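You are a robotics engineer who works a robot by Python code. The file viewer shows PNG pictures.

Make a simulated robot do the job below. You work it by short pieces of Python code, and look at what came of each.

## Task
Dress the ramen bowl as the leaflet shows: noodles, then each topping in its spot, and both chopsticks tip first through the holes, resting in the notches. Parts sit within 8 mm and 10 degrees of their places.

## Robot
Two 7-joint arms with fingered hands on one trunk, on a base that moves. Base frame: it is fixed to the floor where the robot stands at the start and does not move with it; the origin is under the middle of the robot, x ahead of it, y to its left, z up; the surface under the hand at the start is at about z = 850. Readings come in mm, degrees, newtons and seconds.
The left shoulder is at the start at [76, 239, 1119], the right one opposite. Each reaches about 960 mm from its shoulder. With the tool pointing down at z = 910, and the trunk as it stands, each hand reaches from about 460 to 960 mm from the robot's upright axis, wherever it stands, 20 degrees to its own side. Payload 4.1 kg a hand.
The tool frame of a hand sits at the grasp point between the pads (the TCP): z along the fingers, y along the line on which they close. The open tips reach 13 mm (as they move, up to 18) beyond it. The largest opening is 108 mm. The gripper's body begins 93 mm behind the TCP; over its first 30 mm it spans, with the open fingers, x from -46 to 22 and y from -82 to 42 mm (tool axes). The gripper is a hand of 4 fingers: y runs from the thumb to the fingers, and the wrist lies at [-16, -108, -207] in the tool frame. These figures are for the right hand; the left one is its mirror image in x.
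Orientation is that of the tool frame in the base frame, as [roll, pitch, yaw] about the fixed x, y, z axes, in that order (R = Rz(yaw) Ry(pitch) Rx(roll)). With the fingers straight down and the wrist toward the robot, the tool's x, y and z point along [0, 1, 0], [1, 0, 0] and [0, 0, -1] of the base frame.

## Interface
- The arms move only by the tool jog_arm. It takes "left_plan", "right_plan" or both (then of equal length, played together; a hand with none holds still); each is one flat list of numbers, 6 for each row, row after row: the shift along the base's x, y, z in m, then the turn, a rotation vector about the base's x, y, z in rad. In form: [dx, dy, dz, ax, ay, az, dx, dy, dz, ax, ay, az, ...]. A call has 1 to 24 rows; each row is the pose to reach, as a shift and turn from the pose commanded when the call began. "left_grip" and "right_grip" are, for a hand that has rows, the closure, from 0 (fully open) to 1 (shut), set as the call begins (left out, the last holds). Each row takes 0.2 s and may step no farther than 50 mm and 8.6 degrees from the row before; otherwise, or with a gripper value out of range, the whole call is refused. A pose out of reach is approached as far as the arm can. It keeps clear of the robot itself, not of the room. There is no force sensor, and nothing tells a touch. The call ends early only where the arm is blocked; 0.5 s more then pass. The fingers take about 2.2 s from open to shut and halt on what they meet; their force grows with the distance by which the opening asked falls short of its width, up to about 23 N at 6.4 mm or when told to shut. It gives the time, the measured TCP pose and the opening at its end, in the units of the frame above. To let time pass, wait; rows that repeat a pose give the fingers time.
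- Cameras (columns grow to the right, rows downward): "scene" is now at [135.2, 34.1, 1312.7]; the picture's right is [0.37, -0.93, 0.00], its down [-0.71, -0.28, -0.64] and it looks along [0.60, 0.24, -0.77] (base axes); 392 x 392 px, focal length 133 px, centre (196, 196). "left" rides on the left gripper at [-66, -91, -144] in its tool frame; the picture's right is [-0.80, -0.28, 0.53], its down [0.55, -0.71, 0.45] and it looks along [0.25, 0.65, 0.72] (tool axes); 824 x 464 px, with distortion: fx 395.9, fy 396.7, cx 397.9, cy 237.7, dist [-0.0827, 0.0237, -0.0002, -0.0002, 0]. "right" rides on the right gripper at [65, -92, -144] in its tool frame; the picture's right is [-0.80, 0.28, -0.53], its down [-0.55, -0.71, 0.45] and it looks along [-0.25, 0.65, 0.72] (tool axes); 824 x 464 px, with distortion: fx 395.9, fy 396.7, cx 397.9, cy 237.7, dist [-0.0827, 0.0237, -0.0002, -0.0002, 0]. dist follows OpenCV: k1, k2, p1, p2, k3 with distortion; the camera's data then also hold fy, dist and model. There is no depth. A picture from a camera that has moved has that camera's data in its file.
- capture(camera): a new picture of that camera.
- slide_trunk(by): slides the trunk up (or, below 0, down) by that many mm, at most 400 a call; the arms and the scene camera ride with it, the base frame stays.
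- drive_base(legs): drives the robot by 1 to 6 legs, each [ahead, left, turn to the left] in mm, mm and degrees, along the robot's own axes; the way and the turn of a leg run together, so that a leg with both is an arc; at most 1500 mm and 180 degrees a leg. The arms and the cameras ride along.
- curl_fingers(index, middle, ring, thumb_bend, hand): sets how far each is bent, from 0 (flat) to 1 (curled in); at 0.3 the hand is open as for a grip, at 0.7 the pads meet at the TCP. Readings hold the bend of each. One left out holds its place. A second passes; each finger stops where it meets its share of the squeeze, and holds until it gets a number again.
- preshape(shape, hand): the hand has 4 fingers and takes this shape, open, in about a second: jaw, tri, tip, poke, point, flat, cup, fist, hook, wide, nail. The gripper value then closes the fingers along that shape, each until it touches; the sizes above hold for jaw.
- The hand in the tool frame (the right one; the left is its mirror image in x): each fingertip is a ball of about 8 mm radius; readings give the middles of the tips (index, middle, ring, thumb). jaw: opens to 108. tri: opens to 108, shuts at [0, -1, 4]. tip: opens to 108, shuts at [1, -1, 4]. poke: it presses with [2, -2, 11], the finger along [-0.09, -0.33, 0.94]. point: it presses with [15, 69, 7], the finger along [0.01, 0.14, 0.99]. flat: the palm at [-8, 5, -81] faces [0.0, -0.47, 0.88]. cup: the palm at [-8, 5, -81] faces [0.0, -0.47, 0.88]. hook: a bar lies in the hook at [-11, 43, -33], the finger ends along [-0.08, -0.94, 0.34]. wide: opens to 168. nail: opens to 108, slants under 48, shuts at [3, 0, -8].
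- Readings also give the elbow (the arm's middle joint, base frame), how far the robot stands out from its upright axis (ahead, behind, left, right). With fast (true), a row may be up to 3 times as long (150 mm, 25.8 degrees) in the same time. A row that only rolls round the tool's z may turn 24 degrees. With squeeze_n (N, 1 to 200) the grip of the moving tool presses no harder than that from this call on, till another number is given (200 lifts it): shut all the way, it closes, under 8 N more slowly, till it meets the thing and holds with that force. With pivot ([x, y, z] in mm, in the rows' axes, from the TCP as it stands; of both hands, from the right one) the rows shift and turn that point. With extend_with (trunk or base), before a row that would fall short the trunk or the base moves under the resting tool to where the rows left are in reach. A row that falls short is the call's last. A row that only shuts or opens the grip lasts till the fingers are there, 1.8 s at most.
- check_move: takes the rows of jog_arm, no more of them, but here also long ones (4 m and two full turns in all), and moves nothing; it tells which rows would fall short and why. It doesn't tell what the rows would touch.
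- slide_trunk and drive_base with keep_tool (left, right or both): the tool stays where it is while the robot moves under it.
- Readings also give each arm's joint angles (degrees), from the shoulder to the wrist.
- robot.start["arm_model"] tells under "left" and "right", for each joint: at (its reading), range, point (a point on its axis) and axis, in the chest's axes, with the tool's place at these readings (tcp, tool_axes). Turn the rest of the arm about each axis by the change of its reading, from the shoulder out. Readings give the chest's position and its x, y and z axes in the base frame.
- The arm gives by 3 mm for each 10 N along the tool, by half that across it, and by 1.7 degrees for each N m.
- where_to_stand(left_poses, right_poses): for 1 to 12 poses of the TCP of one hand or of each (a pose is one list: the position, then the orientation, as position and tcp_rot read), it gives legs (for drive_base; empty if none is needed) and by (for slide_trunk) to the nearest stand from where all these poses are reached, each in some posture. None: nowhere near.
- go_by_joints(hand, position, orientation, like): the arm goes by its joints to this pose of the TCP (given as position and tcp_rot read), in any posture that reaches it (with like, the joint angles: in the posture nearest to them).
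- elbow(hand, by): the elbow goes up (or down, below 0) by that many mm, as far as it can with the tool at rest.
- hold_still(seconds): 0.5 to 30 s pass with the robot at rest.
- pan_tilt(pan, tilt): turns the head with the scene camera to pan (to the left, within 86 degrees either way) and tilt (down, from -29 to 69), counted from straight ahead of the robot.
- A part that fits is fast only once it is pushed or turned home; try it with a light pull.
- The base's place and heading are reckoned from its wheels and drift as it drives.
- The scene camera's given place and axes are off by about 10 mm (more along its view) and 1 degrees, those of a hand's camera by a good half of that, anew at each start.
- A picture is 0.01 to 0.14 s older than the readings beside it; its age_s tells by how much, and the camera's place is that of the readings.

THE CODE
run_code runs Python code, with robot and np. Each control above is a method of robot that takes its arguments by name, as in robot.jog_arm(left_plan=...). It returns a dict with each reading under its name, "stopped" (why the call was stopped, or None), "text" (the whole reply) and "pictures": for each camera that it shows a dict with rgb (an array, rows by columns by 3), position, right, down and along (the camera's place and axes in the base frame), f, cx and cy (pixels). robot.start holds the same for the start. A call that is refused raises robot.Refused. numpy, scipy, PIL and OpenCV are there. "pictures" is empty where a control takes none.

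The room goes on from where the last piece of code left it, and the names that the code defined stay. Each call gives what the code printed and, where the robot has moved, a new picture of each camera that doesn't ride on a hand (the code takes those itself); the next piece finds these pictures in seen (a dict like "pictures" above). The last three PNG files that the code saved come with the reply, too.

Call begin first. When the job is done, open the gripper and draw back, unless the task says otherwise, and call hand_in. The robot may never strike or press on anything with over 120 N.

Request:
begin()

```text
The code runs in /workdir/runs/start0.
clock: 0.0
left_position: [418.8, 358.4, 1146.6]
left_tcp_rot: [-179.9, 0.1, 90.1]
left_width: 107.6
left_shape: jaw
left_bend: [0.3, 0.3, 0.3, 0.3]
left_fingertips: [[-8.3, 60.5, 4.0], [9.1, 61.8, 3.7], [27.8, 61.8, -0.8], [6.1, -61.3, 2.2]]
left_joint angles: [14.9, 103.7, 24.2, 120.0, -80.5, 85.6, -141.1]
left_elbow: [104.7, 607.6, 1230.8]
right_position: [604.1, 3.3, 1101.1]
right_tcp_rot: [-179.9, 0.1, 90.0]
right_width: 107.8
right_shape: jaw
right_bend: [0.3, 0.3, 0.3, 0.3]
right_fingertips: [[7.8, 60.8, 3.8], [-9.5, 62.7, 3.9], [-28.2, 61.0, 0.0], [-7.2, -61.0, 1.7]]
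right_joint angles: [101.7, 42.7, -64.4, 94.5, -106.9, 92.0, -107.9]
right_elbow: [438.1, -338.0, 1265.6]
trunk travel left (down, up): [-625.0, 315.0]
robot x, y, heading: [-1.6, -2.5, -0.4]
stands out: [686.0, 289.0, 686.0, 405.0]
chest position: [2.5, 1.3, 1117.6]
chest axes: [[1.0, 0.0, -0.0034], [0.0, 1.0, -0.0016], [0.0034, 0.0016, 1.0]]
head pan, tilt: [21.6, 49.8]
at 0 s; pictures: scene
```

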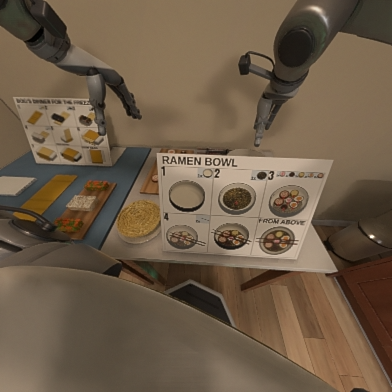

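```python
from PIL import Image
import os, time
print(os.getcwd())
print(robot.start.keys())
print(robot.start['arm_model'])
def save(p,name,scale=1):
    im=Image.fromarray(p['rgb'])
    if scale!=1: im=im.resize((int(im.width*scale),int(im.height*scale)),Image.LANCZOS)
    im.save(name)
for c,s in [('scene',3),('left',1.5),('right',1.5)]:
    r=robot.capture(camera=c)
    p=r['pictures'][c]
    print({k:v for k,v in p.items() if k!='rgb'})
    save(p,c+'.png',s)
print(r.keys())
print(r['text'])
```

```text
/workdir/runs/start0
dict_keys(['stopped', 'text', 'clock', 'left_position', 'left_tcp_rot', 'left_width', 'left_shape', 'left_bend', 'left_fingertips', 'left_joint angles', 'left_elbow', 'right_position', 'right_tcp_rot', 'right_width', 'right_shape', 'right_bend', 'right_fingertips', 'right_joint angles', 'right_elbow', 'trunk travel left (down, up)', 'robot x, y, heading', 'stands out', 'chest position', 'chest axes', 'head pan, tilt', 'pictures', 'arm_model'])
{'left': {'at': [14.86, 103.69, 24.19, 119.99, -80.51, 85.64, -141.15], 'range': [[-66.0, 170.0], [-23.0, 147.0], [-147.0, 147.0], [2.0, 144.0], [-164.0, 164.0], [-115.0, 115.0], [-172.0, 172.0]], 'point': [[66.2, 163.9, 0.8], [71.8, 237.3, 1.6], [73.5, 348.8, 29.2], [101.9, 603.8, 112.8], [184.6, 561.6, 172.2], [301.1, 370.2, 239.1], [334.4, 370.3, 195.4]], 'axis': [[0.001, -0.9549, -0.297], [0.9657, -0.0762, 0.2482], [-0.0149, -0.9706, -0.2401], [0.6321, 0.177, -0.7544], [-0.6636, 0.6264, -0.409], [0.4989, 0.7779, 0.382], [-0.6063, -0.0017, 0.7953]], 'slides': [False, False, False, False, False, False, False], 'tcp': [410.5, 354.5, 32.8], 'tool_axes': [[0.0, 1.0, 0.0022], [1.0, 0.0, 0.0056], [0.0056, 0.0022, -1.0]]}, 'right': {'at': [101.68, 42.73, -64.4, 94.47, -106.89, 92.04, -107.95], 'range': [[-66.0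, 170.0], [-23.0, 147.0], [-147.0, 147.0], [2.0, 144.0], [-164.0, 164.0], [-115.0, 115.0], [-172.0, 172.0]], 'point': [[66.2, -167.4, 0.3], [87.4, -233.3, 25.2], [188.8, -274.5, 60.2], [434.6, -341.3, 149.3], [486.6, -249.9, 182.4], [487.3, -16.4, 193.6], [520.6, -16.3, 149.8]], 'axis': [[-0.001, -0.9558, 0.294], [0.2055, -0.2879, -0.9353], [0.8826, -0.3584, 0.3043], [-0.3681, -0.1241, 0.9215], [0.2228, 0.9504, 0.217], [-0.7568, 0.3089, -0.576], [0.6062, 0.002, -0.7953]], 'slides': [False, False, False, False, False, False, False], 'tcp': [596.6, 0.3, -12.8], 'tool_axes': [[-0.0006, 1.0, 0.0021], [1.0, 0.0006, 0.0055], [0.0055, 0.0021, -1.0]]}}
{'position': array([ 135.2,   34.1, 1312.7]), 'right': array([ 3.686e-01, -9.296e-01,  2.000e-04]), 'down': array([-0.7126, -0.2827, -0.6421]), 'along': array([ 0.5969,  0.2365, -0.7666]), 'f': 133.3, 'cx': 196.0, 'cy': 196.0, 'age_s': 0.052}
{'position': array([ 326.7,  292.6, 1289.7]), 'right': array([-0.2833, -0.7985, -0.5312]), 'down': array([-0.7064,  0.5483, -0.4476]), 'along': array([ 0.6487,  0.2484, -0.7194]), 'f': 395.9, 'cx': 397.9, 'cy': 237.7, 'fy': 396.7, 'dist': array([-0.0827,  0.0237, -0.0002, -0.0002,  0.    ]), 'model': 'radial', 'age_s': 0.041}
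{'position': array([ 511.6,   69.5, 1246.2]), 'right': array([ 0.2838, -0.7976,  0.5322]), 'down': array([-0.7065, -0.5492, -0.4464]), 'along': array([ 0.6484, -0.2493, -0.7193]), 'f': 395.9, 'cx': 397.9, 'cy': 237.7, 'fy': 396.7, 'dist': array([-0.0827,  0.0237, -0.0002, -0.0002,  0.    ]), 'model': 'radial', 'age_s': 0.027}
dict_keys(['stopped', 'text', 'taken', 'pictures'])
taken
at 0 s; pictures: scene.png, left.png, right.png
```

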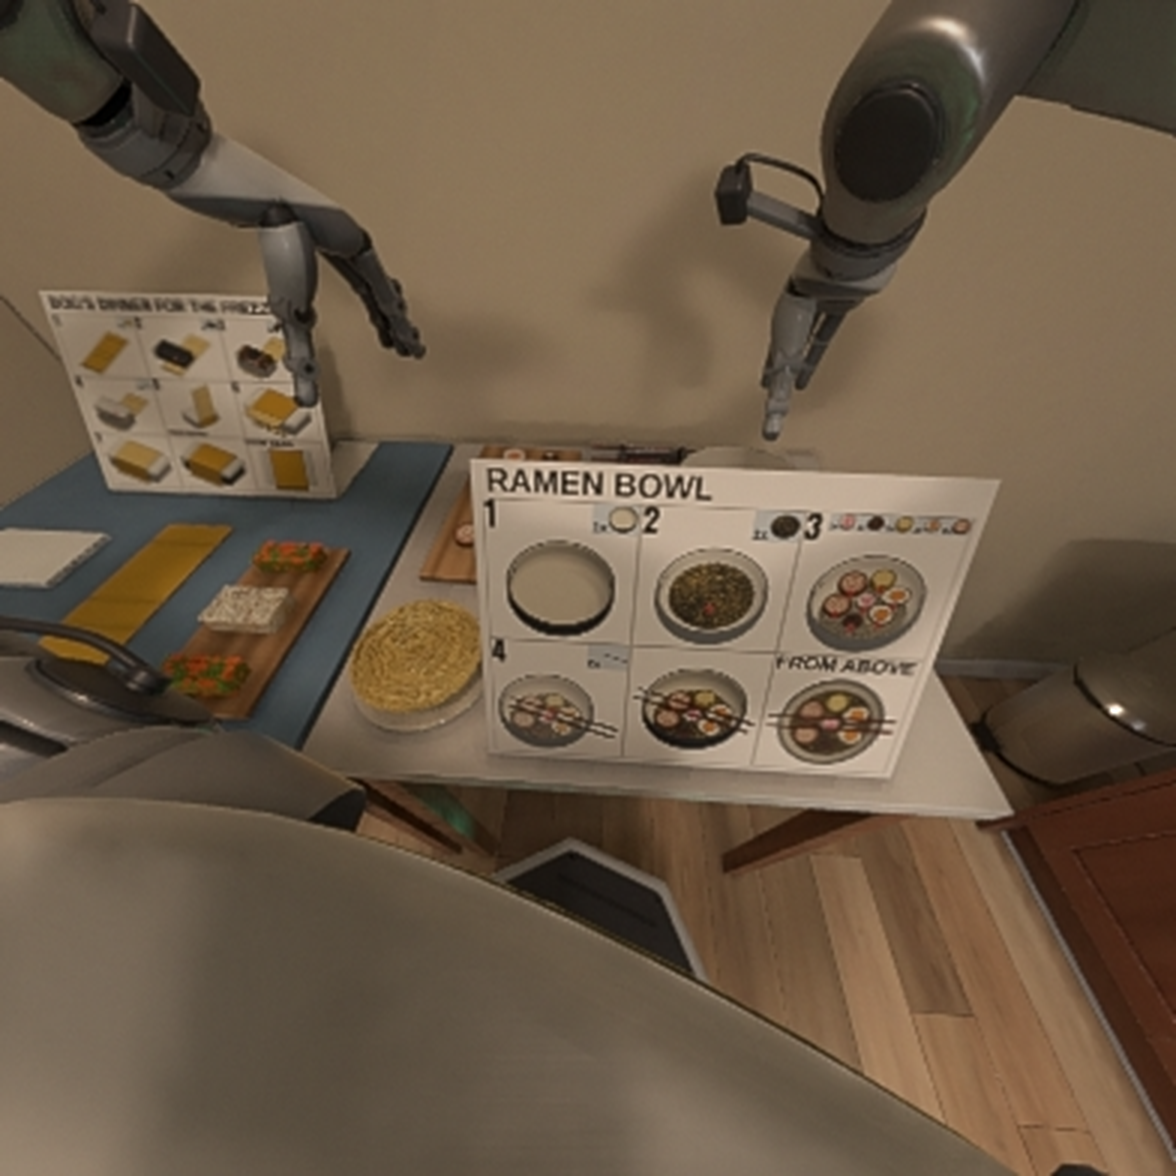

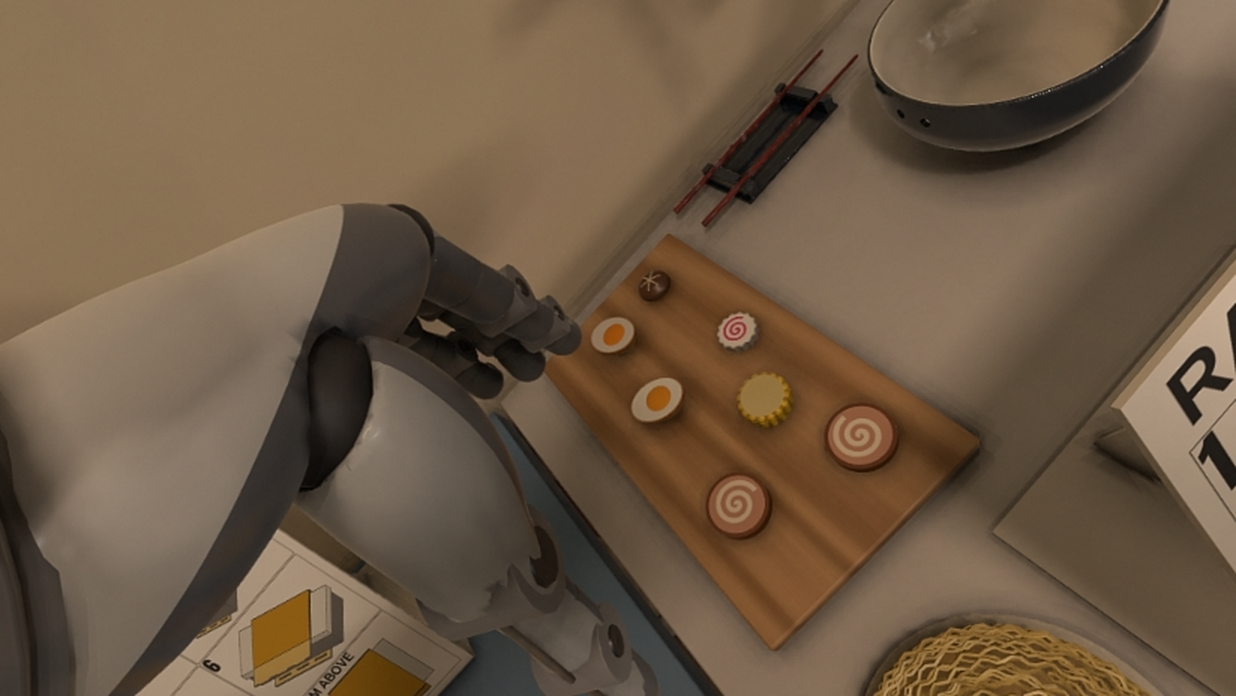

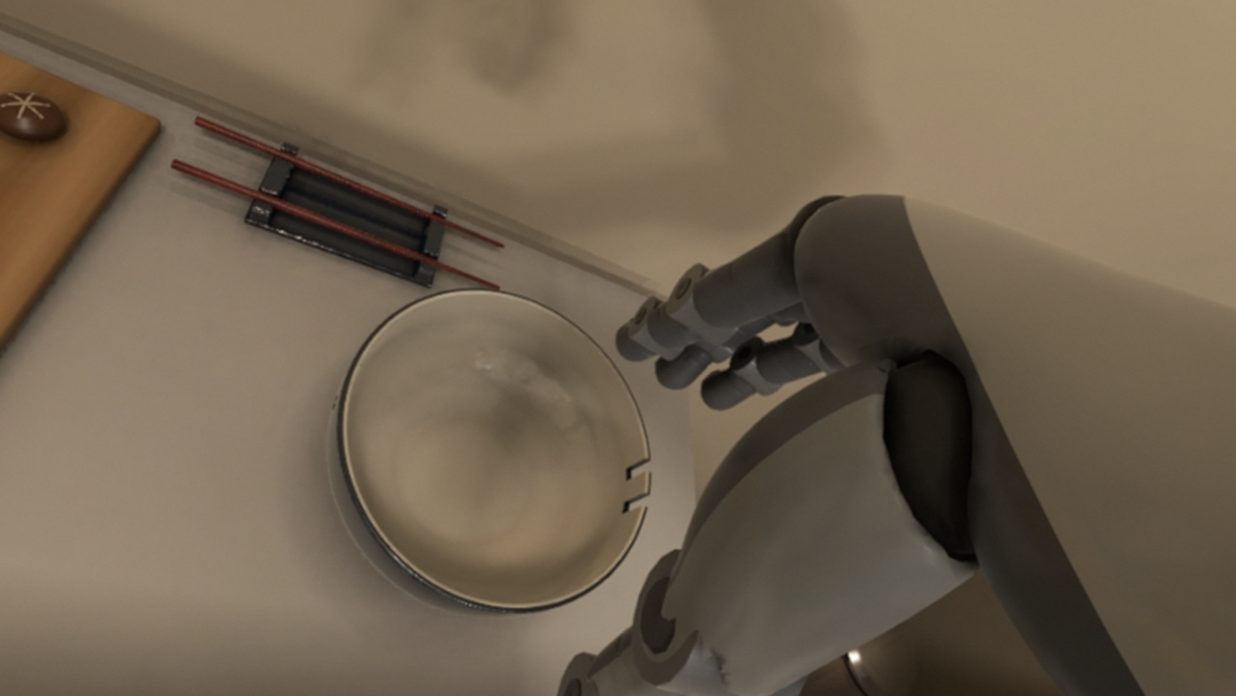

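```python
import cv2
from scipy.spatial.transform import Rotation as Rot
np.set_printoptions(precision=1,suppress=True,linewidth=160)
def K(p):
    return np.array([[p['f'],0,p['cx']],[0,p.get('fy',p['f']),p['cy']],[0,0,1.]])
def D(p): return np.array(p.get('dist',np.zeros(5)),float)
def CR(p): return np.array([p['right'],p['down'],p['along']]).T
def ray(p,u,v):
    n=cv2.undistortPointsIter(np.array([[[u,v]]],float),K(p),D(p),None,None,(cv2.TERM_CRITERIA_COUNT|cv2.TERM_CRITERIA_EPS,50,1e-9))[0,0]
    d=CR(p)@np.array([n[0],n[1],1.]); return np.array(p['position'],float),d/np.linalg.norm(d)
def onz(p,u,v,z):
    o,d=ray(p,u,v); return o+d*(z-o[2])/d[2]
def proj(p,X):
    X=np.atleast_2d(np.array(X,float))
    c=(X-p['position'])@CR(p)
    x=c[:,0]/c[:,2]; y=c[:,1]/c[:,2]
    k1,k2,p1,p2,k3=D(p); r2=x*x+y*y
    f=1+k1*r2+k2*r2*r2
    xd=x*f+2*p1*x*y+p2*(r2+2*x*x); yd=y*f+p1*(r2+2*y*y)+2*p2*x*y
    k=K(p)
    out=np.stack([k[0,0]*xd+k[0,2],k[1,1]*yd+k[1,2]],1)
    out[c[:,2]<=0]=-1e4
    return out
def tri(obs):
    A=np.zeros((3,3));b=np.zeros(3);rs=[]
    for p,u,v in obs:
        o,d=ray(p,u,v);M=np.eye(3)-np.outer(d,d);A+=M;b+=M@o;rs.append((o,M))
    X=np.linalg.solve(A,b)
    return X,[round(float(np.linalg.norm(M@(X-o))),1) for o,M in rs]
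def cap(c):
    return robot.capture(camera=c)['pictures'][c]
S0,L0,R0=cap('scene'),cap('left'),cap('right')
print('mushroom',tri([(L0,654/1.5,281/1.5),(R0,25/1.5,104/1.5)]))
print('board corner',tri([(L0,669/1.5,234/1.5),(R0,160/1.5,121/1.5)]))
print('stick far thick',tri([(L0,676/1.5,211/1.5),(R0,197/1.5,121/1.5)]))
print('stick near thick',tri([(L0,705/1.5,224/1.5),(R0,174/1.5,164/1.5)]))
print('stick far tip',tri([(L0,822/1.5,51/1.5),(R0,503/1.5,245/1.5)]))
print('stick near tip',tri([(L0,857/1.5,56/1.5),(R0,499/1.5,288/1.5)]))
print('leaflet top left',tri([(L0,1113/1.5,405/1.5),(S0,471/3,460/3)]))
print('leaflet bottoms',onz(S0,488/3,752/3,850),onz(S0,890/3,777/3,850))
print('noodle',onz(S0,420/3,655/3,880))
print('table',onz(S0,1012/3,815/3,850),onz(S0,303/3,752/3,850),onz(S0,455/3,447/3,850))
```

```text
mushroom (array([743.9, 353.1, 875.3]), [3.2, 3.2])
board corner (array([811.5, 317.1, 851.1]), [2.0, 2.0])
stick far thick (array([823.9, 297.2, 860.5]), [1.7, 1.7])
stick near thick (array([780.2, 280.5, 861. ]), [1.2, 1.2])
stick far tip (array([932.4,  57.9, 833.1]), [1.4, 1.4])
stick near tip (array([886.7,  40.1, 831.9]), [0.5, 0.5])
leaflet top left (array([ 371.4,  233.7, 1125.9]), [2.0, 2.0])
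leaflet bottoms [230.7 192.7 850. ] [ 368.1 -225.   850. ]
noodle [294.9 321.  880. ]
table [ 373.8 -338.1  850. ] [154.1 385.8 850. ] [756.6 586.8 850. ]
at 0 s; pictures: none, as the robot has not moved
```

```python
ims=[];look={}
for pan,tilt in [(80,10),(20,0),(-60,10),(80,60),(20,40),(-60,60)]:
    r=robot.pan_tilt(pan=pan,tilt=tilt)
    p=r['pictures'].get('scene') or cap('scene')
    look[(pan,tilt)]=p
    ims.append(p['rgb'])
big=np.vstack([np.hstack(ims[:3]),np.hstack(ims[3:])])
Image.fromarray(big).resize((1764,1176),Image.LANCZOS).save('look.png')
r=robot.pan_tilt(pan=20,tilt=50)
print(r['text'])
```

```text
clock: 13.5
left_position: [418.4, 358.6, 1146.6]
left_tcp_rot: [-179.9, 0.1, 90.1]
left_width: 107.6
left_shape: jaw
left_bend: [0.3, 0.3, 0.3, 0.3]
left_fingertips: [[-8.3, 60.5, 4.0], [9.1, 61.8, 3.7], [27.8, 61.8, -0.8], [6.1, -61.3, 2.2]]
left_joint angles: [14.9, 103.5, 24.3, 120.0, -80.5, 85.8, -141.2]
left_elbow: [106.7, 606.3, 1229.1]
right_position: [604.1, 3.4, 1101.1]
right_tcp_rot: [-179.9, 0.1, 90.0]
right_width: 107.8
right_shape: jaw
right_bend: [0.3, 0.3, 0.3, 0.3]
right_fingertips: [[7.8, 60.8, 3.8], [-9.5, 62.7, 3.9], [-28.2, 61.0, 0.0], [-7.2, -61.0, 1.7]]
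right_joint angles: [101.7, 42.7, -64.4, 94.4, -106.8, 92.1, -108.0]
right_elbow: [440.6, -340.1, 1265.4]
trunk travel left (down, up): [-625.0, 315.0]
robot x, y, heading: [-1.6, -2.5, -0.4]
stands out: [686.0, 289.0, 686.0, 405.0]
chest position: [2.5, 1.3, 1117.6]
chest axes: [[1.0, 0.0, -0.0034], [0.0, 1.0, -0.0016], [0.0034, 0.0016, 1.0]]
head pan, tilt: [20.0, 50.0]
at 14 s; pictures: scene, look.png
```

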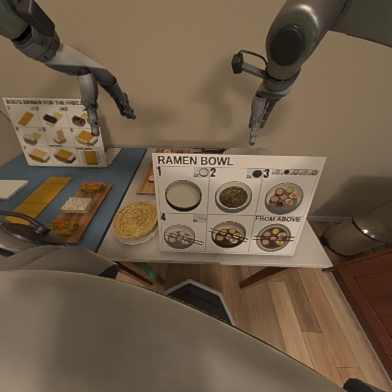

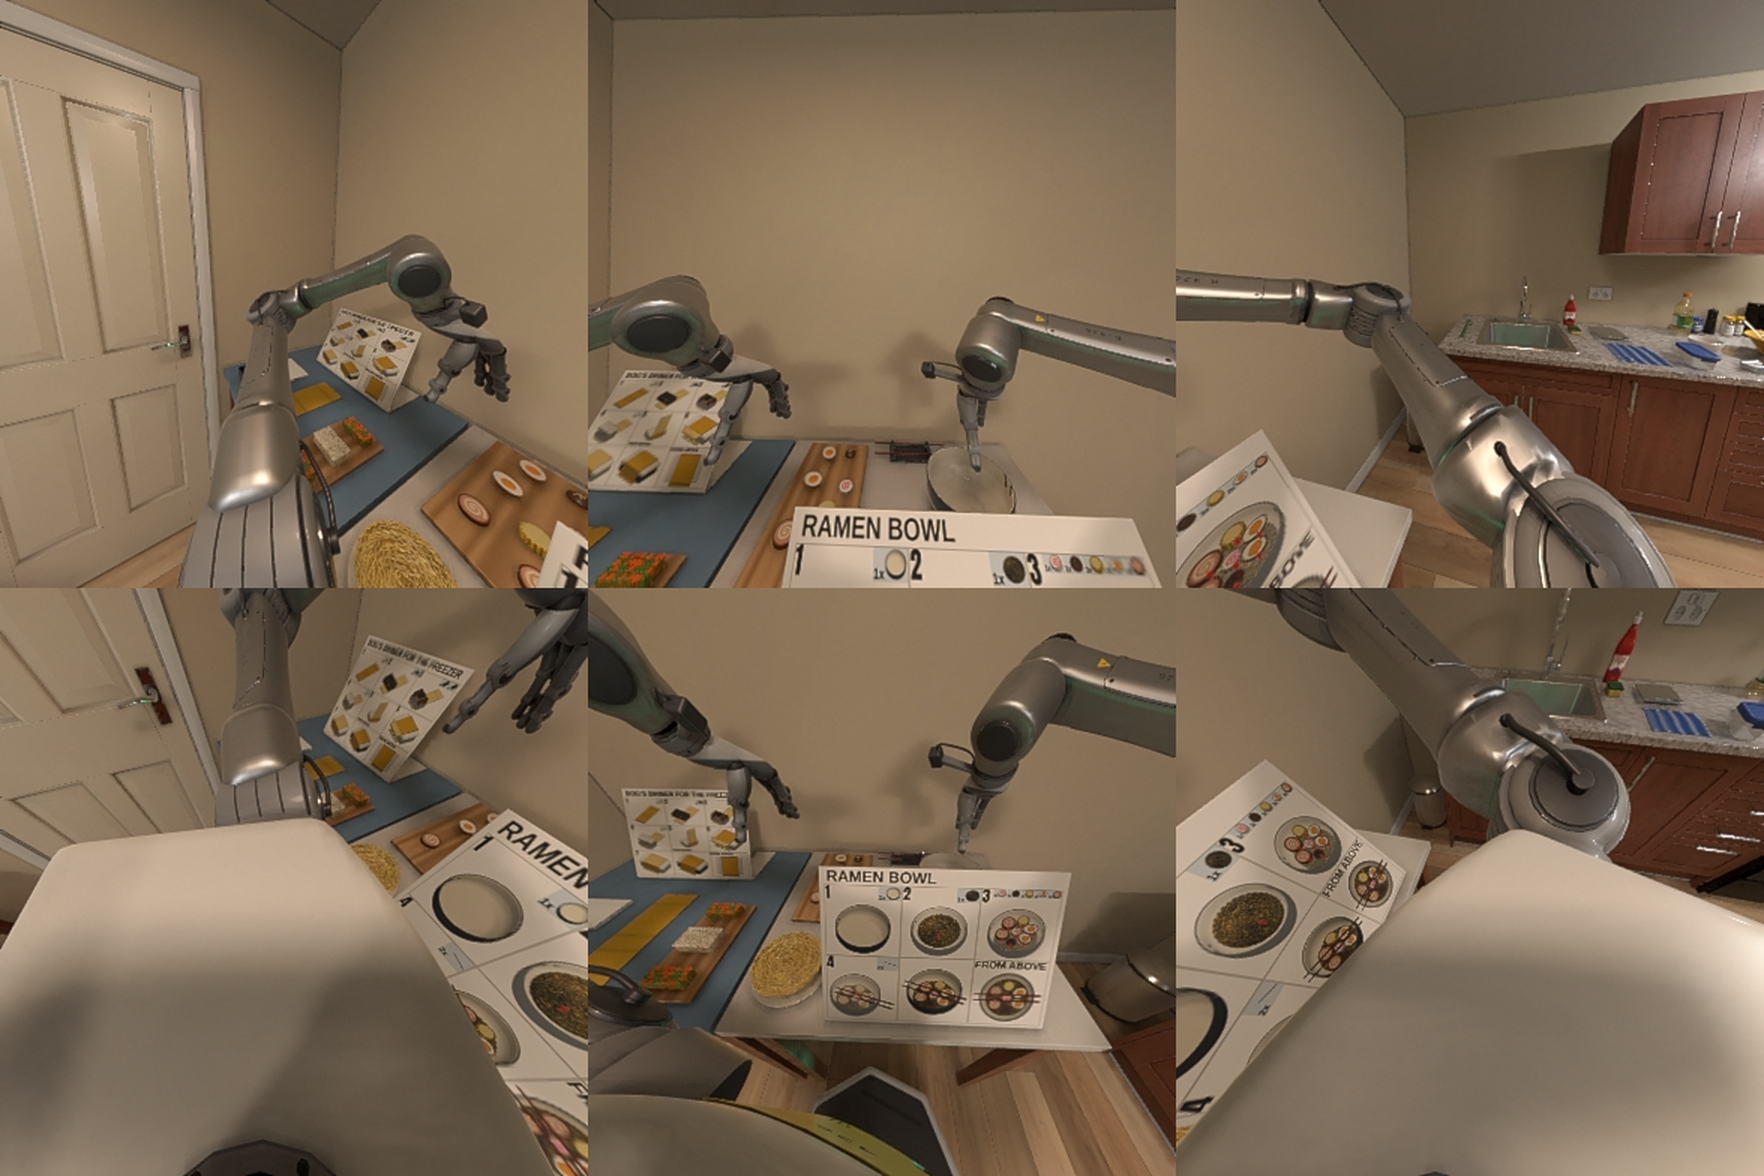

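```python
r=robot.slide_trunk(by=280)
print(r['text'])
S1,L1,R1=cap('scene'),cap('left'),cap('right')
save(S1,'scene.png',3);save(L1,'left.png',1.5);save(R1,'right.png',1.5)
```

```text
clock: 17.4
left_position: [417.6, 358.7, 1426.8]
left_tcp_rot: [-179.8, 0.1, 90.1]
left_width: 107.6
left_shape: jaw
left_bend: [0.3, 0.3, 0.3, 0.3]
left_fingertips: [[-8.3, 60.5, 4.0], [9.1, 61.8, 3.7], [27.8, 61.8, -0.8], [6.1, -61.3, 2.2]]
left_joint angles: [15.0, 104.0, 24.1, 119.8, -80.2, 85.6, -141.2]
left_elbow: [106.2, 604.8, 1507.7]
right_position: [604.7, 4.5, 1379.5]
right_tcp_rot: [-179.8, 0.1, 90.1]
right_width: 107.8
right_shape: jaw
right_bend: [0.3, 0.3, 0.3, 0.3]
right_fingertips: [[7.8, 60.8, 3.8], [-9.5, 62.7, 3.9], [-28.2, 61.0, 0.0], [-7.2, -61.0, 1.7]]
right_joint angles: [101.6, 42.7, -64.2, 94.5, -106.9, 92.3, -108.0]
right_elbow: [438.8, -338.9, 1546.4]
trunk travel left (down, up): [-905.0, 35.0]
robot x, y, heading: [-1.6, -2.5, -0.4]
stands out: [686.0, 289.0, 686.0, 405.0]
chest position: [4.1, 1.4, 1395.8]
chest axes: [[1.0, 0.0, -0.0034], [0.0, 1.0, -0.0016], [0.0034, 0.0016, 1.0]]
head pan, tilt: [20.0, 50.0]
at 17 s; pictures: scene, scene.png, left.png, right.png
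```

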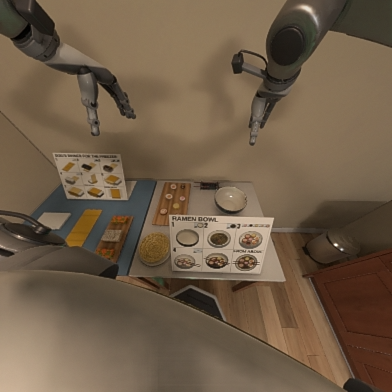

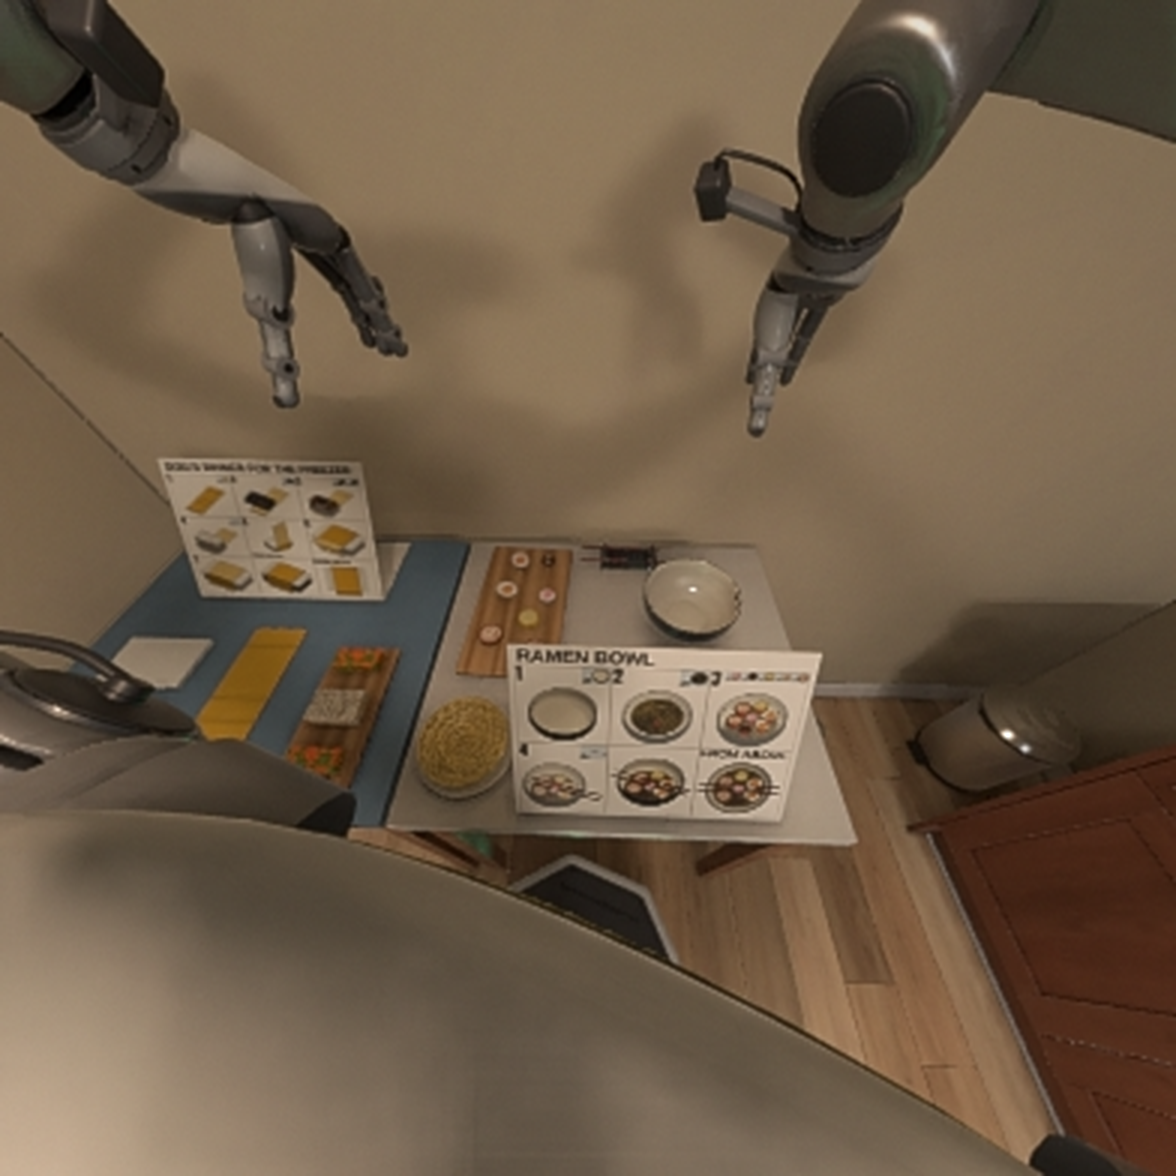

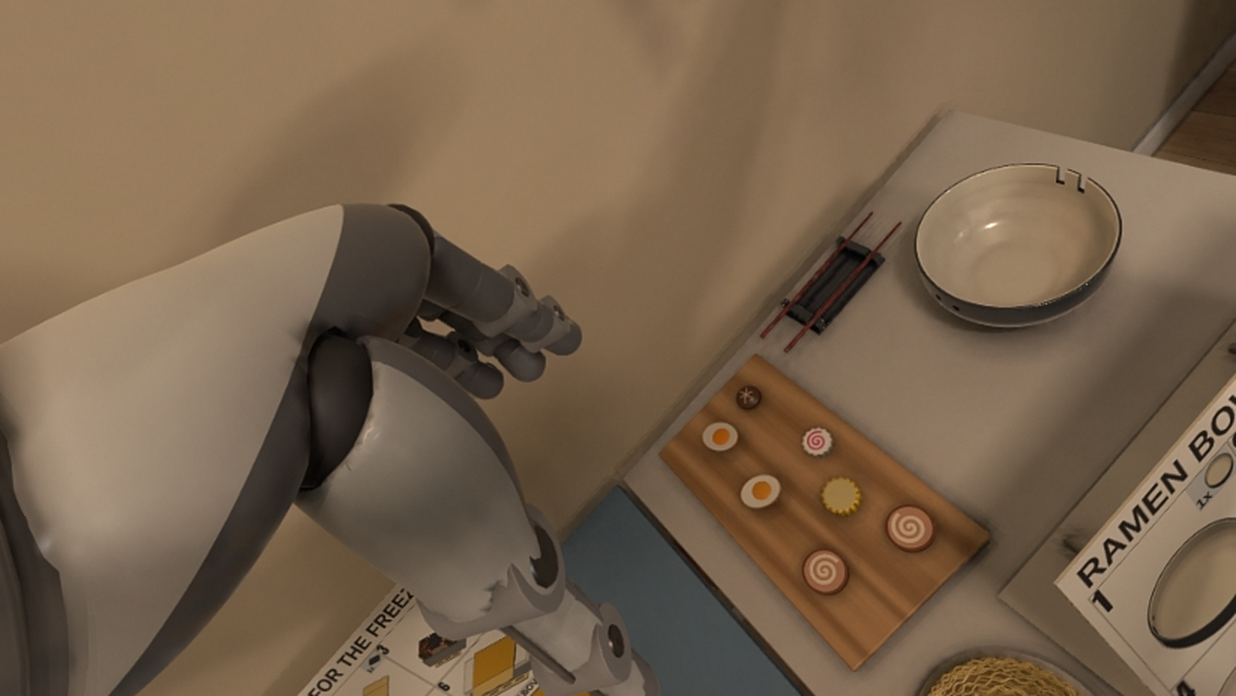

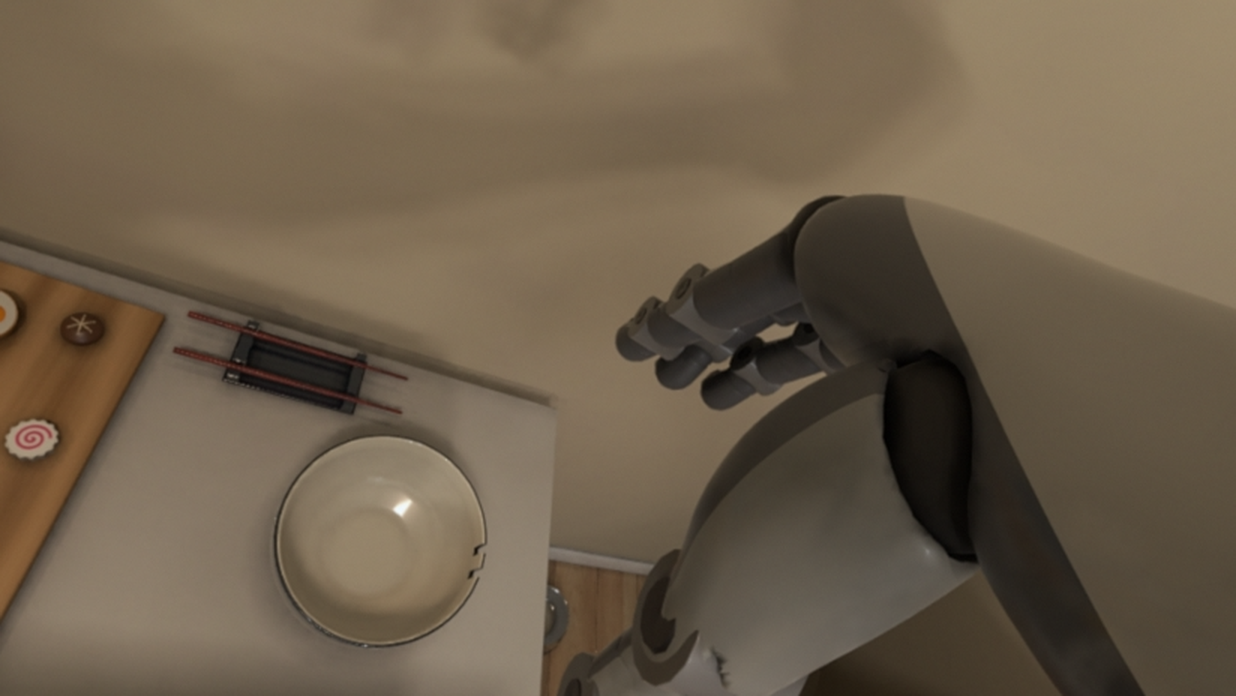

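```python
def T(*a):
    return tri([(p,u/s,v/s) for p,s,u,v in a])
print('mushroom',T((L0,1.5,654,281),(R0,1.5,25,104),(L1,1.5,747,395),(R1,1.5,81,324)))
print('board corner',T((L0,1.5,669,234),(R0,1.5,160,121),(L1,1.5,756,354),(R1,1.5,164,315)))
print('far thick',T((L0,1.5,676,211),(R0,1.5,197,121),(L1,1.5,763,336),(R1,1.5,189,314)))
print('near thick',T((L0,1.5,705,224),(R0,1.5,174,164),(L1,1.5,786,350),(R1,1.5,175,350)))
print('far tip',T((L0,1.5,822,51),(R0,1.5,503,245),(L1,1.5,872,212),(R1,1.5,408,378)))
print('near tip',T((L0,1.5,857,56),(R0,1.5,499,288),(L1,1.5,901,222),(R1,1.5,402,412)))
print('naruto',T((L0,1.5,737,329),(L1,1.5,817,440),(R1,1.5,31,438)))
print('table corner',T((L1,1.5,950,110),(R1,1.5,556,407),(S1,3,757,546)))
print('notch mid',T((R0,1.5,650,486),(L1,1.5,1072,171),(R1,1.5,486,561)))
print('leaflet TL',T((L0,1.5,1113,405),(S0,3,471,460),(L1,1.5,1055,583),(S1,3,507,645)))
print('leaflet TR',T((S0,3,999,480),(S1,3,822,653)))
print('leaflet BL',T((S0,3,488,752),(S1,3,516,813)))
print('leaflet BR',T((S0,3,890,777),(S1,3,782,821)))
print('noodle',T((S0,3,420,655),(S1,3,464,742)))
for n,(u,v) in dict(tFR=(856,843),tFL=(386,828),tBL=(470,545),tBR=(757,546)).items(): print(n,onz(S1,u/3,v/3,845))
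for n,(u,v) in dict(bin=(960,790),cab1=(925,832),cab2=(1060,1140),skirt=(900,697),leg=(702,872),base=(573,856)).items(): print(n,onz(S1,u/3,v/3,0))
```

```text
mushroom (array([746.6, 354.4, 871.6]), [3.0, 3.8, 2.0, 2.3])
board corner (array([810.1, 316.3, 850.3]), [0.3, 3.7, 3.1, 2.9])
far thick (array([821.4, 295.4, 861.1]), [1.3, 3.4, 2.3, 2.8])
near thick (array([779.9, 279.5, 860.1]), [0.6, 2.5, 1.1, 3.3])
far tip (array([913.4,  61.9, 844.4]), [2.4, 7.2, 6.3, 4.7])
near tip (array([869.1,  44.7, 843.7]), [3.7, 6.1, 5.5, 4.6])
naruto (array([640.9, 309.2, 866.5]), [1.1, 1.9, 2.9])
table corner (array([ 996.7, -128.5,  845.7]), [11.9, 8.4, 8.8])
notch mid (array([ 732.5, -108.6,  917.9]), [9.0, 12.8, 5.1])
leaflet TL (array([ 370.6,  232.7, 1126.1]), [2.3, 2.1, 1.6, 1.4])
leaflet TR (array([ 500.4, -166.8, 1127.3]), [0.1, 0.1])
leaflet BL (array([221.4, 180.4, 888.6]), [1.6, 1.6])
leaflet BR (array([ 355.6, -212.9,  873. ]), [1.2, 1.2])
noodle (array([286.9, 310.3, 897.5]), [1.7, 1.7])
tFR [ 371.3 -335.1  845. ]
tFL [134.  378.6 845. ]
tBL [753.4 590.4 845. ]
tBR [1010.9 -129.   845. ]
bin [  944.8 -1117.7    -0. ]
cab1 [ 752.7 -975.9    0. ]
cab2 [  144.1 -1175.7    -0. ]
skirt [1269.3 -958.     0. ]
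leg [ 378.7 -275.2    0. ]
base [275.9 135.    0. ]
at 17 s; pictures: none, as the robot has not moved
```

```python
AM=robot.start['arm_model']
ST={}
def upd(r):
    for k,v in r.items():
        if k not in('pictures','text'): ST[k]=v
    return r
upd(r)
def RPY(e): return Rot.from_euler('xyz',e,degrees=True).as_matrix()
def toRPY(R): return Rot.from_matrix(R).as_euler('xyz',degrees=True)
def pose(h): return np.array(ST[h+'_position'],float),RPY(ST[h+'_tcp_rot'])
def fk_chest(h,q):
    m=AM[h]; R=np.eye(3); t=np.zeros(3); pts=[];axs=[]
    for i in range(7):
        p=np.array(m['point'][i]);a=np.array(m['axis'][i]);a=a/np.linalg.norm(a)
        pts.append(R@p+t);axs.append(R@a)
        Ri=Rot.from_rotvec(a*np.radians(q[i]-m['at'][i])).as_matrix()
        t=t+R@(p-Ri@p); R=R@Ri
    return R@np.array(m['tcp'])+t,R@np.array(m['tool_axes']).T,np.array(pts),np.array(axs)
def fk(h,q=None):
    if q is None:q=ST[h+'_joint angles']
    p,R,pts,axs=fk_chest(h,q)
    C=np.array(ST['chest axes']).T;c=np.array(ST['chest position'])
    return C@p+c,C@R,pts@C.T+c
for h in('left','right'):
    p,R,pts=fk(h);print(p,toRPY(R),pose(h)[0]);print(pts)
def rows_to(h,P,R=None,step=25,astep=6,start=None):
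    p0,R0_=start if start is not None else pose(h)
    if R is None:R=R0_
    d=np.array(P,float)-p0; rv=Rot.from_matrix(R@R0_.T).as_rotvec()
    n=int(max(1,np.ceil(np.linalg.norm(d)/step),np.ceil(np.degrees(np.linalg.norm(rv))/astep)))
    return [list(d*(i+1)/n/1000)+list(rv*(i+1)/n) for i in range(n)]
def chk(h,P,R=None):
    rows=rows_to(h,P,R,step=1e9,astep=1e9)
    r=robot.check_move(**{h+'_plan':[float(x) for row in rows for x in row]})
    return r
print(chk('right',[500,-100,1300]))
```

```text
[ 414.4  355.7 1428.4] [179.9  -0.   90. ] [ 417.6  358.7 1426.8]
[[  70.3  165.3 1396.1]
 [  76.   238.7 1396.8]
 [  77.6  350.1 1424.8]
 [ 105.9  604.8 1509.3]
 [ 188.9  562.8 1568.5]
 [ 306.   371.7 1635.2]
 [ 339.1  371.7 1591.3]]
[ 600.     1.4 1381.3] [180.   0.  90.] [ 604.7    4.5 1379.5]
[[  70.3 -166.  1396.1]
 [  91.6 -231.9 1421. ]
 [ 193.2 -273.  1455.6]
 [ 439.4 -339.6 1543.7]
 [ 491.3 -248.2 1576.8]
 [ 491.7  -14.7 1588.2]
 [ 524.8  -14.7 1544.3]]
{'stopped': None, 'text': 'every row is in reach\nright fingertips at the last pose, as now bent (base frame): [[559.0, -93.0, 1298.0], [560.0, -112.0, 1298.0], [560.0, -130.0, 1302.0], [437.0, -109.0, 1300.0]]', 'every row is in reach': '', 'right fingertips at the last pose, as now bent (base frame)': [[559.0, -93.0, 1298.0], [560.0, -112.0, 1298.0], [560.0, -130.0, 1302.0], [437.0, -109.0, 1300.0]], 'pictures': {}}
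at 17 s; pictures: scene
```

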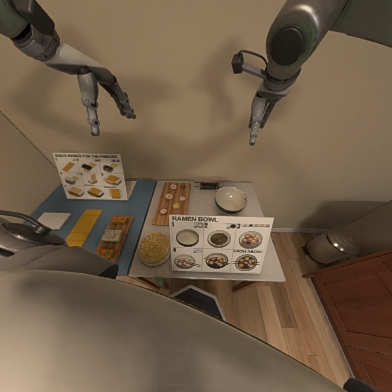

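```python
ims=[]
for pan,tilt in [(86,25),(-86,25),(-45,45)]:
    r=upd(robot.pan_tilt(pan=pan,tilt=tilt))
    p=r['pictures'].get('scene') or cap('scene')
    look[(pan,tilt,'hi')]=p
    ims.append(p['rgb'])
Image.fromarray(np.hstack(ims)).resize((1960,653),Image.LANCZOS).save('look.png')
r=upd(robot.pan_tilt(pan=20,tilt=50))
```

```text
at 25 s; pictures: scene, look.png
```

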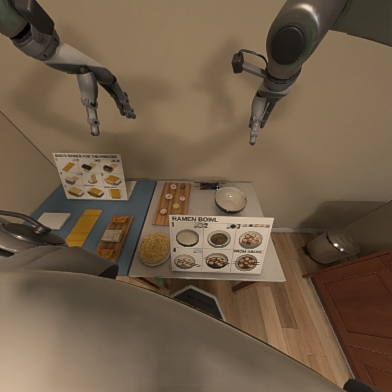

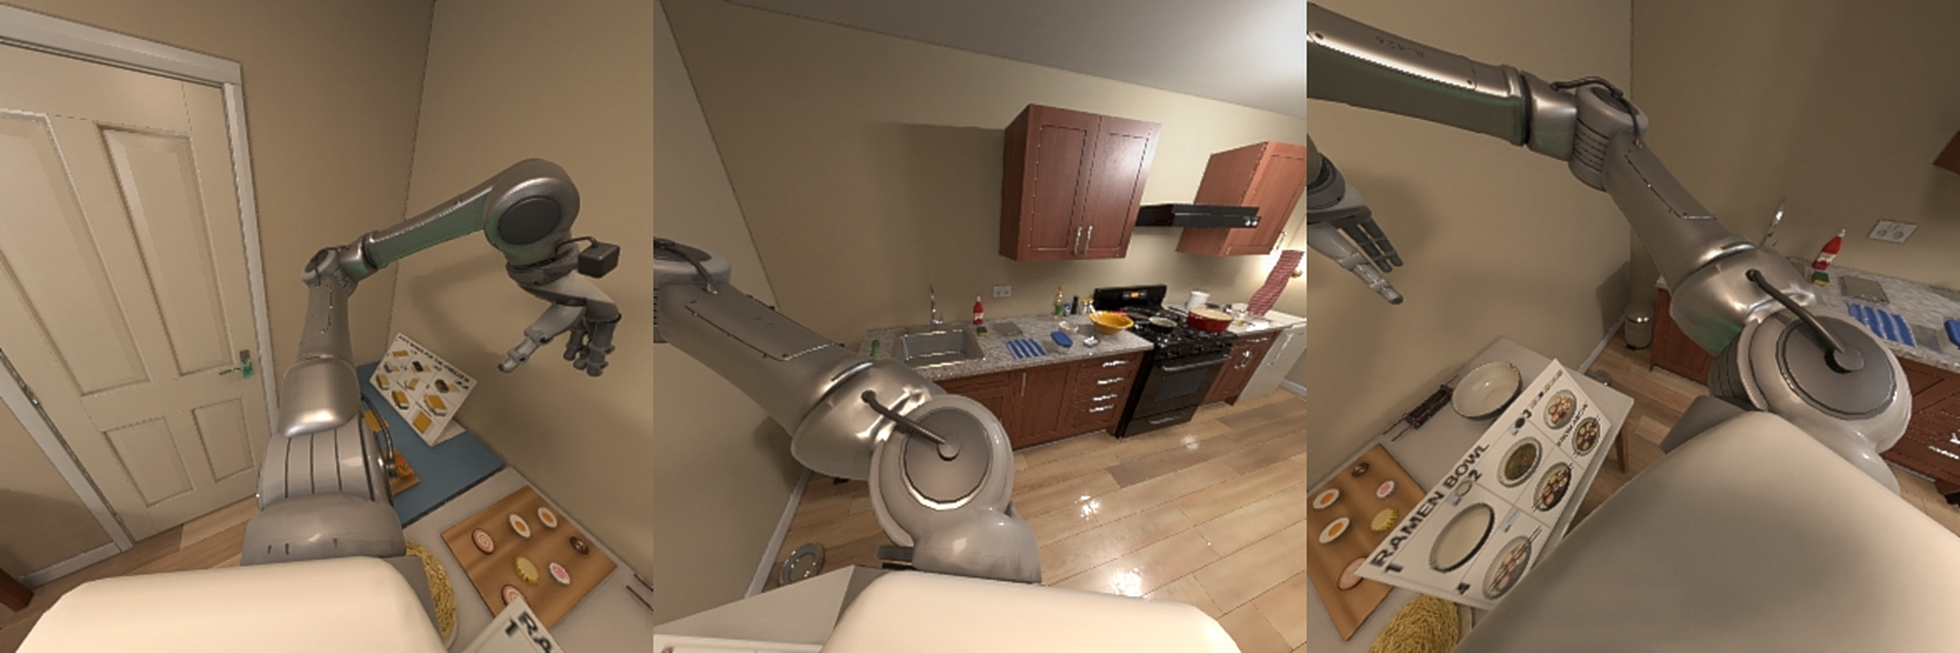

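```python
def flat(rows): return [float(x) for row in rows for x in row]
def mv(h,P,R=None,step=30,astep=7,grip=None,quiet=False,**kw):
    for it in range(4):
        rows=rows_to(h,P,R,step,astep)
        part=rows[:24]
        a={h+'_plan':flat(part)}
        if grip is not None:a[h+'_grip']=grip
        r=upd(robot.jog_arm(**a,**kw))
        if r['stopped'] or len(rows)<=24:break
    p,Rn=pose(h)
    if not quiet or r['stopped']:
        print(h,'at',p,np.array(ST[h+'_tcp_rot']),'err',p-np.array(P),'w',ST[h+'_width'],'q',np.array(ST[h+'_joint angles']),'elb',np.array(ST[h+'_elbow']),'STOP:'+str(r['stopped']) if r['stopped'] else '')
    return r
def Rz(a): return Rot.from_euler('z',a,degrees=True).as_matrix()
def Rax(ax,a): 
    ax=np.array(ax,float);return Rot.from_rotvec(ax/np.linalg.norm(ax)*np.radians(a)).as_matrix()
DOWN=np.array([[0,1,0],[1,0,0],[0,0,-1.]])
print(chk('right',[150,-650,1400],Rz(-120)@DOWN)['text'])
print(chk('right',[100,-700,1400],Rz(-140)@DOWN)['text'])
```

```text
right hand would fall short: row 1 (row 1: joint 1, 6 at its end (1 is at the shoulder); short by 311.0 mm and 47.0 degrees; another posture of the arm reaches the last pose; with extend_with the robot looks for a place from which the rows are in reach)
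right fingertips at the last pose, as now bent (base frame): [[126.0, -710.0, 1396.0], [109.0, -701.0, 1396.0], [93.0, -692.0, 1400.0], [173.0, -596.0, 1398.0]]
right hand would fall short: row 1 (row 1: joint 1, 6 at its end (1 is at the shoulder); short by 380.0 mm and 61.0 degrees; another posture of the arm reaches the last pose; with extend_with the robot looks for a place from which the rows are in reach)
right fingertips at the last pose, as now bent (base frame): [[57.0, -748.0, 1396.0], [44.0, -734.0, 1396.0], [33.0, -721.0, 1400.0], [140.0, -658.0, 1398.0]]
at 25 s; pictures: scene
```

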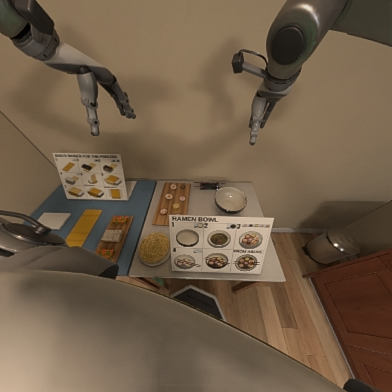

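```python
def rodr(a,t):
    Kx=np.array([[0,-a[2],a[1]],[a[2],0,-a[0]],[-a[1],a[0],0]])
    return np.eye(3)+np.sin(t)*Kx+(1-np.cos(t))*Kx@Kx
_M={h:(np.array(AM[h]['point']),np.array(AM[h]['axis'])/np.linalg.norm(AM[h]['axis'],axis=1)[:,None],np.array(AM[h]['at']),np.array(AM[h]['tcp']),Rot.from_matrix(np.array(AM[h]['tool_axes']).T).as_matrix(),np.array(AM[h]['range'])) for h in AM}
def fk_chest(h,q):
    P,A,at,tcp,TA,_=_M[h];R=np.eye(3);t=np.zeros(3);pts=np.zeros((7,3));axs=np.zeros((7,3))
    for i in range(7):
        pts[i]=R@P[i]+t;axs[i]=R@A[i]
        Ri=rodr(A[i],np.radians(q[i]-at[i]));t=t+R@(P[i]-Ri@P[i]);R=R@Ri
    return R@tcp+t,R@TA,pts,axs
def logR(R):
    return cv2.Rodrigues(R)[0].ravel()
def chest(): return np.array(ST['chest position'],float),np.array(ST['chest axes'],float).T
def ik(h,P,R,q0,ch=None,iters=60,center=0.0):
    c,C=ch if ch is not None else chest()
    Pt=C.T@(np.array(P)-c);Rt=C.T@R
    rg=_M[h][5];q=np.array(q0,float)
    for it in range(iters):
        p,Rr,pts,axs=fk_chest(h,q)
        e=np.r_[(Pt-p)/300,logR(Rt@Rr.T)]
        if np.linalg.norm(e)<1e-3 and (center==0 or it>25):break
        J=np.vstack([np.cross(axs,p-pts).T/300,axs.T])
        free=np.ones(7,bool)
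        for k in range(3):
            Jf=J*free
            Ji=Jf.T@np.linalg.inv(Jf@Jf.T+0.002*np.eye(6))
            dq=Ji@e
            if center and it<25:
                u=(q-rg.mean(1))/((rg[:,1]-rg[:,0])/2)
                dq+= (np.eye(7)-Ji@Jf)@(-center*u**5*free)
            bad=((q<=rg[:,0]+1e-6)&(dq<0))|((q>=rg[:,1]-1e-6)&(dq>0))
            if not bad.any():break
            free&=~bad
        m=np.abs(dq).max()
        if m>0.4:dq*=0.4/m
        q=np.clip(q+np.degrees(dq),rg[:,0],rg[:,1])
    p,Rr,pts,axs=fk_chest(h,q)
    err=np.linalg.norm(np.r_[(Pt-p),300*logR(Rt@Rr.T)])
    return q,err,pts@C.T+c
def margin(h,q):
    rg=_M[h][5];return min((q-rg[:,0]).min(),(rg[:,1]-q).min())
rng=np.random.default_rng(0)
def iks(h,P,R,ch=None,n=20):
    rg=_M[h][5];out=[]
    for i in range(n):
        q0=ST[h+'_joint angles'] if i==0 else rng.uniform(rg[:,0],rg[:,1])*0.8
        q,e,pts=ik(h,P,R,q0,ch,center=0.5)
        if e<2 and not any(np.abs(q-o[0]).max()<15 for o in out): out.append((q,margin(h,q),pts[3]))
    return sorted(out,key=lambda o:-o[1])
t=time.time()
for P,yaw in [([150,-650,1400],-120),([200,-650,1250],-90),([150,-700,1200],-110),([300,-600,1300],-70)]:
    print(P,yaw)
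    for o in iks('right',P,Rz(yaw)@DOWN):print('  ',o[0],round(o[1]),o[2])
print(time.time()-t)
```

```text
[150, -650, 1400] -120
   [ 104.    33.4   82.9  115.9 -106.3  -63.5  -14.6] 28 [ 438.8 -335.8 1549.1]
   [162.8  35.  114.2 135.3 135.6 -19.8  92.8] 7 [ 194.6 -265.8 1800.4]
   [ 99.3  32.3  76.3 138.3  82.3  68.  141.3] 6 [ 447.4 -336.5 1521.7]
   [ 165.1   36.8   95.7  124.   -16.9   22.5 -130.8] 5 [ 168.8 -278.2 1806.3]
[200, -650, 1250] -90
   [123.4  41.4 108.6 125.5 -74.4 -36.8 -69.9] 18 [ 375.3 -353.3 1652.2]
   [ 93.2  31.8  97.8 126.3 -71.  -69.2 -55.1] 18 [ 454.4 -349.5 1470.7]
   [ 161.9   57.3  122.7  126.1 -122.5   14.1  -34.7] 8 [ 179.2 -406.1 1760.9]
[150, -700, 1200] -110
   [ 66.3  31.5  97.3 119.  -65.9 -78.7 -24.9] 25 [ 421.3 -399.5 1302.5]
   [ 86.6  35.8 117.6 138.6 127.5  58.7 121.3] 5 [ 444.6 -386.1 1425.5]
   [  31.7  143.4  -82.6  118.3 -102.3   50.3  -65.2] 4 [ -20.3 -500.2 1661.5]
   [ 44.5 145.1 -98.4 139.4  55.4 -58.7 136.4] 2 [ -65.3 -501.3 1637.4]
   [ -54.9   58.8   53.1  136.4   45.7 -113.2  106.7] 2 [-157.  -548.1 1322.5]
[300, -600, 1300] -70
   [101.8  19.3  93.1 125.9 -76.4 -74.1 -59.9] 18 [ 465.4 -253.1 1507.8]
   [  66.   140.1  -71.6  125.5 -100.4   70.9  -99.3] 7 [ -72.8 -533.8 1587.9]
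   [ -47.7   77.4   62.   143.8   63.6 -108.    92.5] 0 [ -58.4 -604.5 1388.2]
3.504030227661133
at 25 s; pictures: none, as the robot has not moved
```

```python
from scipy.optimize import minimize,least_squares
CAM={}
for h,p in(('left',L1),('right',R1)):
    P,R=pose(h);CAM[h]=(R.T@(p['position']-P),R.T@CR(p))
print(CAM)
def campose(h,P,R): return P+R@CAM[h][0],R@CAM[h][1]
def f(q):
    p,R,pts=fk('right',q);c,Cr=campose('right',p,R)
    d=np.array([-600,0,0.])-c;d/=np.linalg.norm(d)
    dd=Cr@np.array([-0.4,-0.05,1]);dd/=np.linalg.norm(dd)
    return np.r_[(d-dd)*5,max(0,c[1]+520)/50,max(0,1250-p[2])/50,max(0,p[1]+450)/50,(q-np.array(ST['right_joint angles']))/150]
rg=_M['right'][5]
s=least_squares(f,ST['right_joint angles'],bounds=(rg[:,0]+10,rg[:,1]-10))
p,R,pts=fk('right',s.x);print(s.x,p,toRPY(R),f(s.x)*10);print(pts)
print(chk('right',p,R)['text'])
Pb,Rb,qb=p,R,s.x
```

```text
{'left': (array([ -66. ,  -91.8, -143.7]), array([[-0.8,  0.5,  0.2],
       [-0.3, -0.7,  0.6],
       [ 0.5,  0.4,  0.7]])), 'right': (array([  64.1,  -92.5, -142.8]), array([[-0.8, -0.5, -0.2],
       [ 0.3, -0.7,  0.6],
       [-0.5,  0.4,  0.7]]))}
[  68.2  114.3  -91.5   98.5  -65.3  105.  -129.8] [ 248.5 -517.6 1247.1] [-111.9   23.5   40.1] [-0.5 -0.   0.4  0.2  0.6  0.  -2.2  4.8 -1.8  0.3  2.8  0.8 -1.4]
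[[  70.4 -166.  1396.1]
 [  90.6 -235.5 1409.2]
 [  77.4 -342.9 1447.9]
 [  75.6 -600.8 1527.5]
 [ 173.3 -640.8 1495.7]
 [ 388.9 -597.7 1416.5]
 [ 356.2 -588.  1373.3]]
every row is in reach
right fingertips at the last pose, as now bent (base frame): [[248.0, -544.0, 1190.0], [234.0, -556.0, 1197.0], [224.0, -569.0, 1205.0], [243.0, -491.0, 1301.0]]
at 25 s; pictures: scene
```

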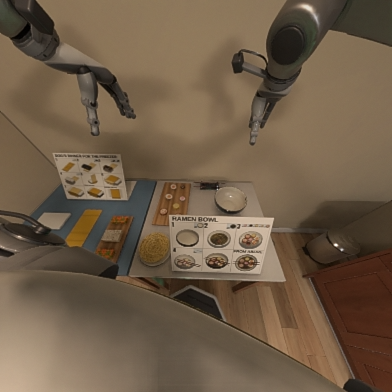

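```python
qR0=list(ST['right_joint angles']);qL0=list(ST['left_joint angles'])
VIEWS=[]
def shot(h,name=None,scale=1.5):
    p=cap(h)
    if h!='scene':
        P,R=pose(h);p['tcp']=P;p['R']=R;p['q']=list(ST[h+'_joint angles'])
    p['cam']=h;p['base']=list(ST['robot x, y, heading']);p['id']=len(VIEWS);VIEWS.append(p)
    if name:save(p,name,scale)
    print('view',p['id'],h)
    return p
mv('right',Pb,Rb)
p=shot('right','right.png')
```

```text
right at [ 247.5 -520.3 1245.3] [-111.7   23.4   40.3] err [-1.  -2.7 -1.8] w 107.8 q [  48.9  115.   -74.6   98.6  -63.4  102.8 -131.2] elb [  74.2 -595.3 1541.6] 
view 0 right
at 31 s; pictures: scene, right.png
```

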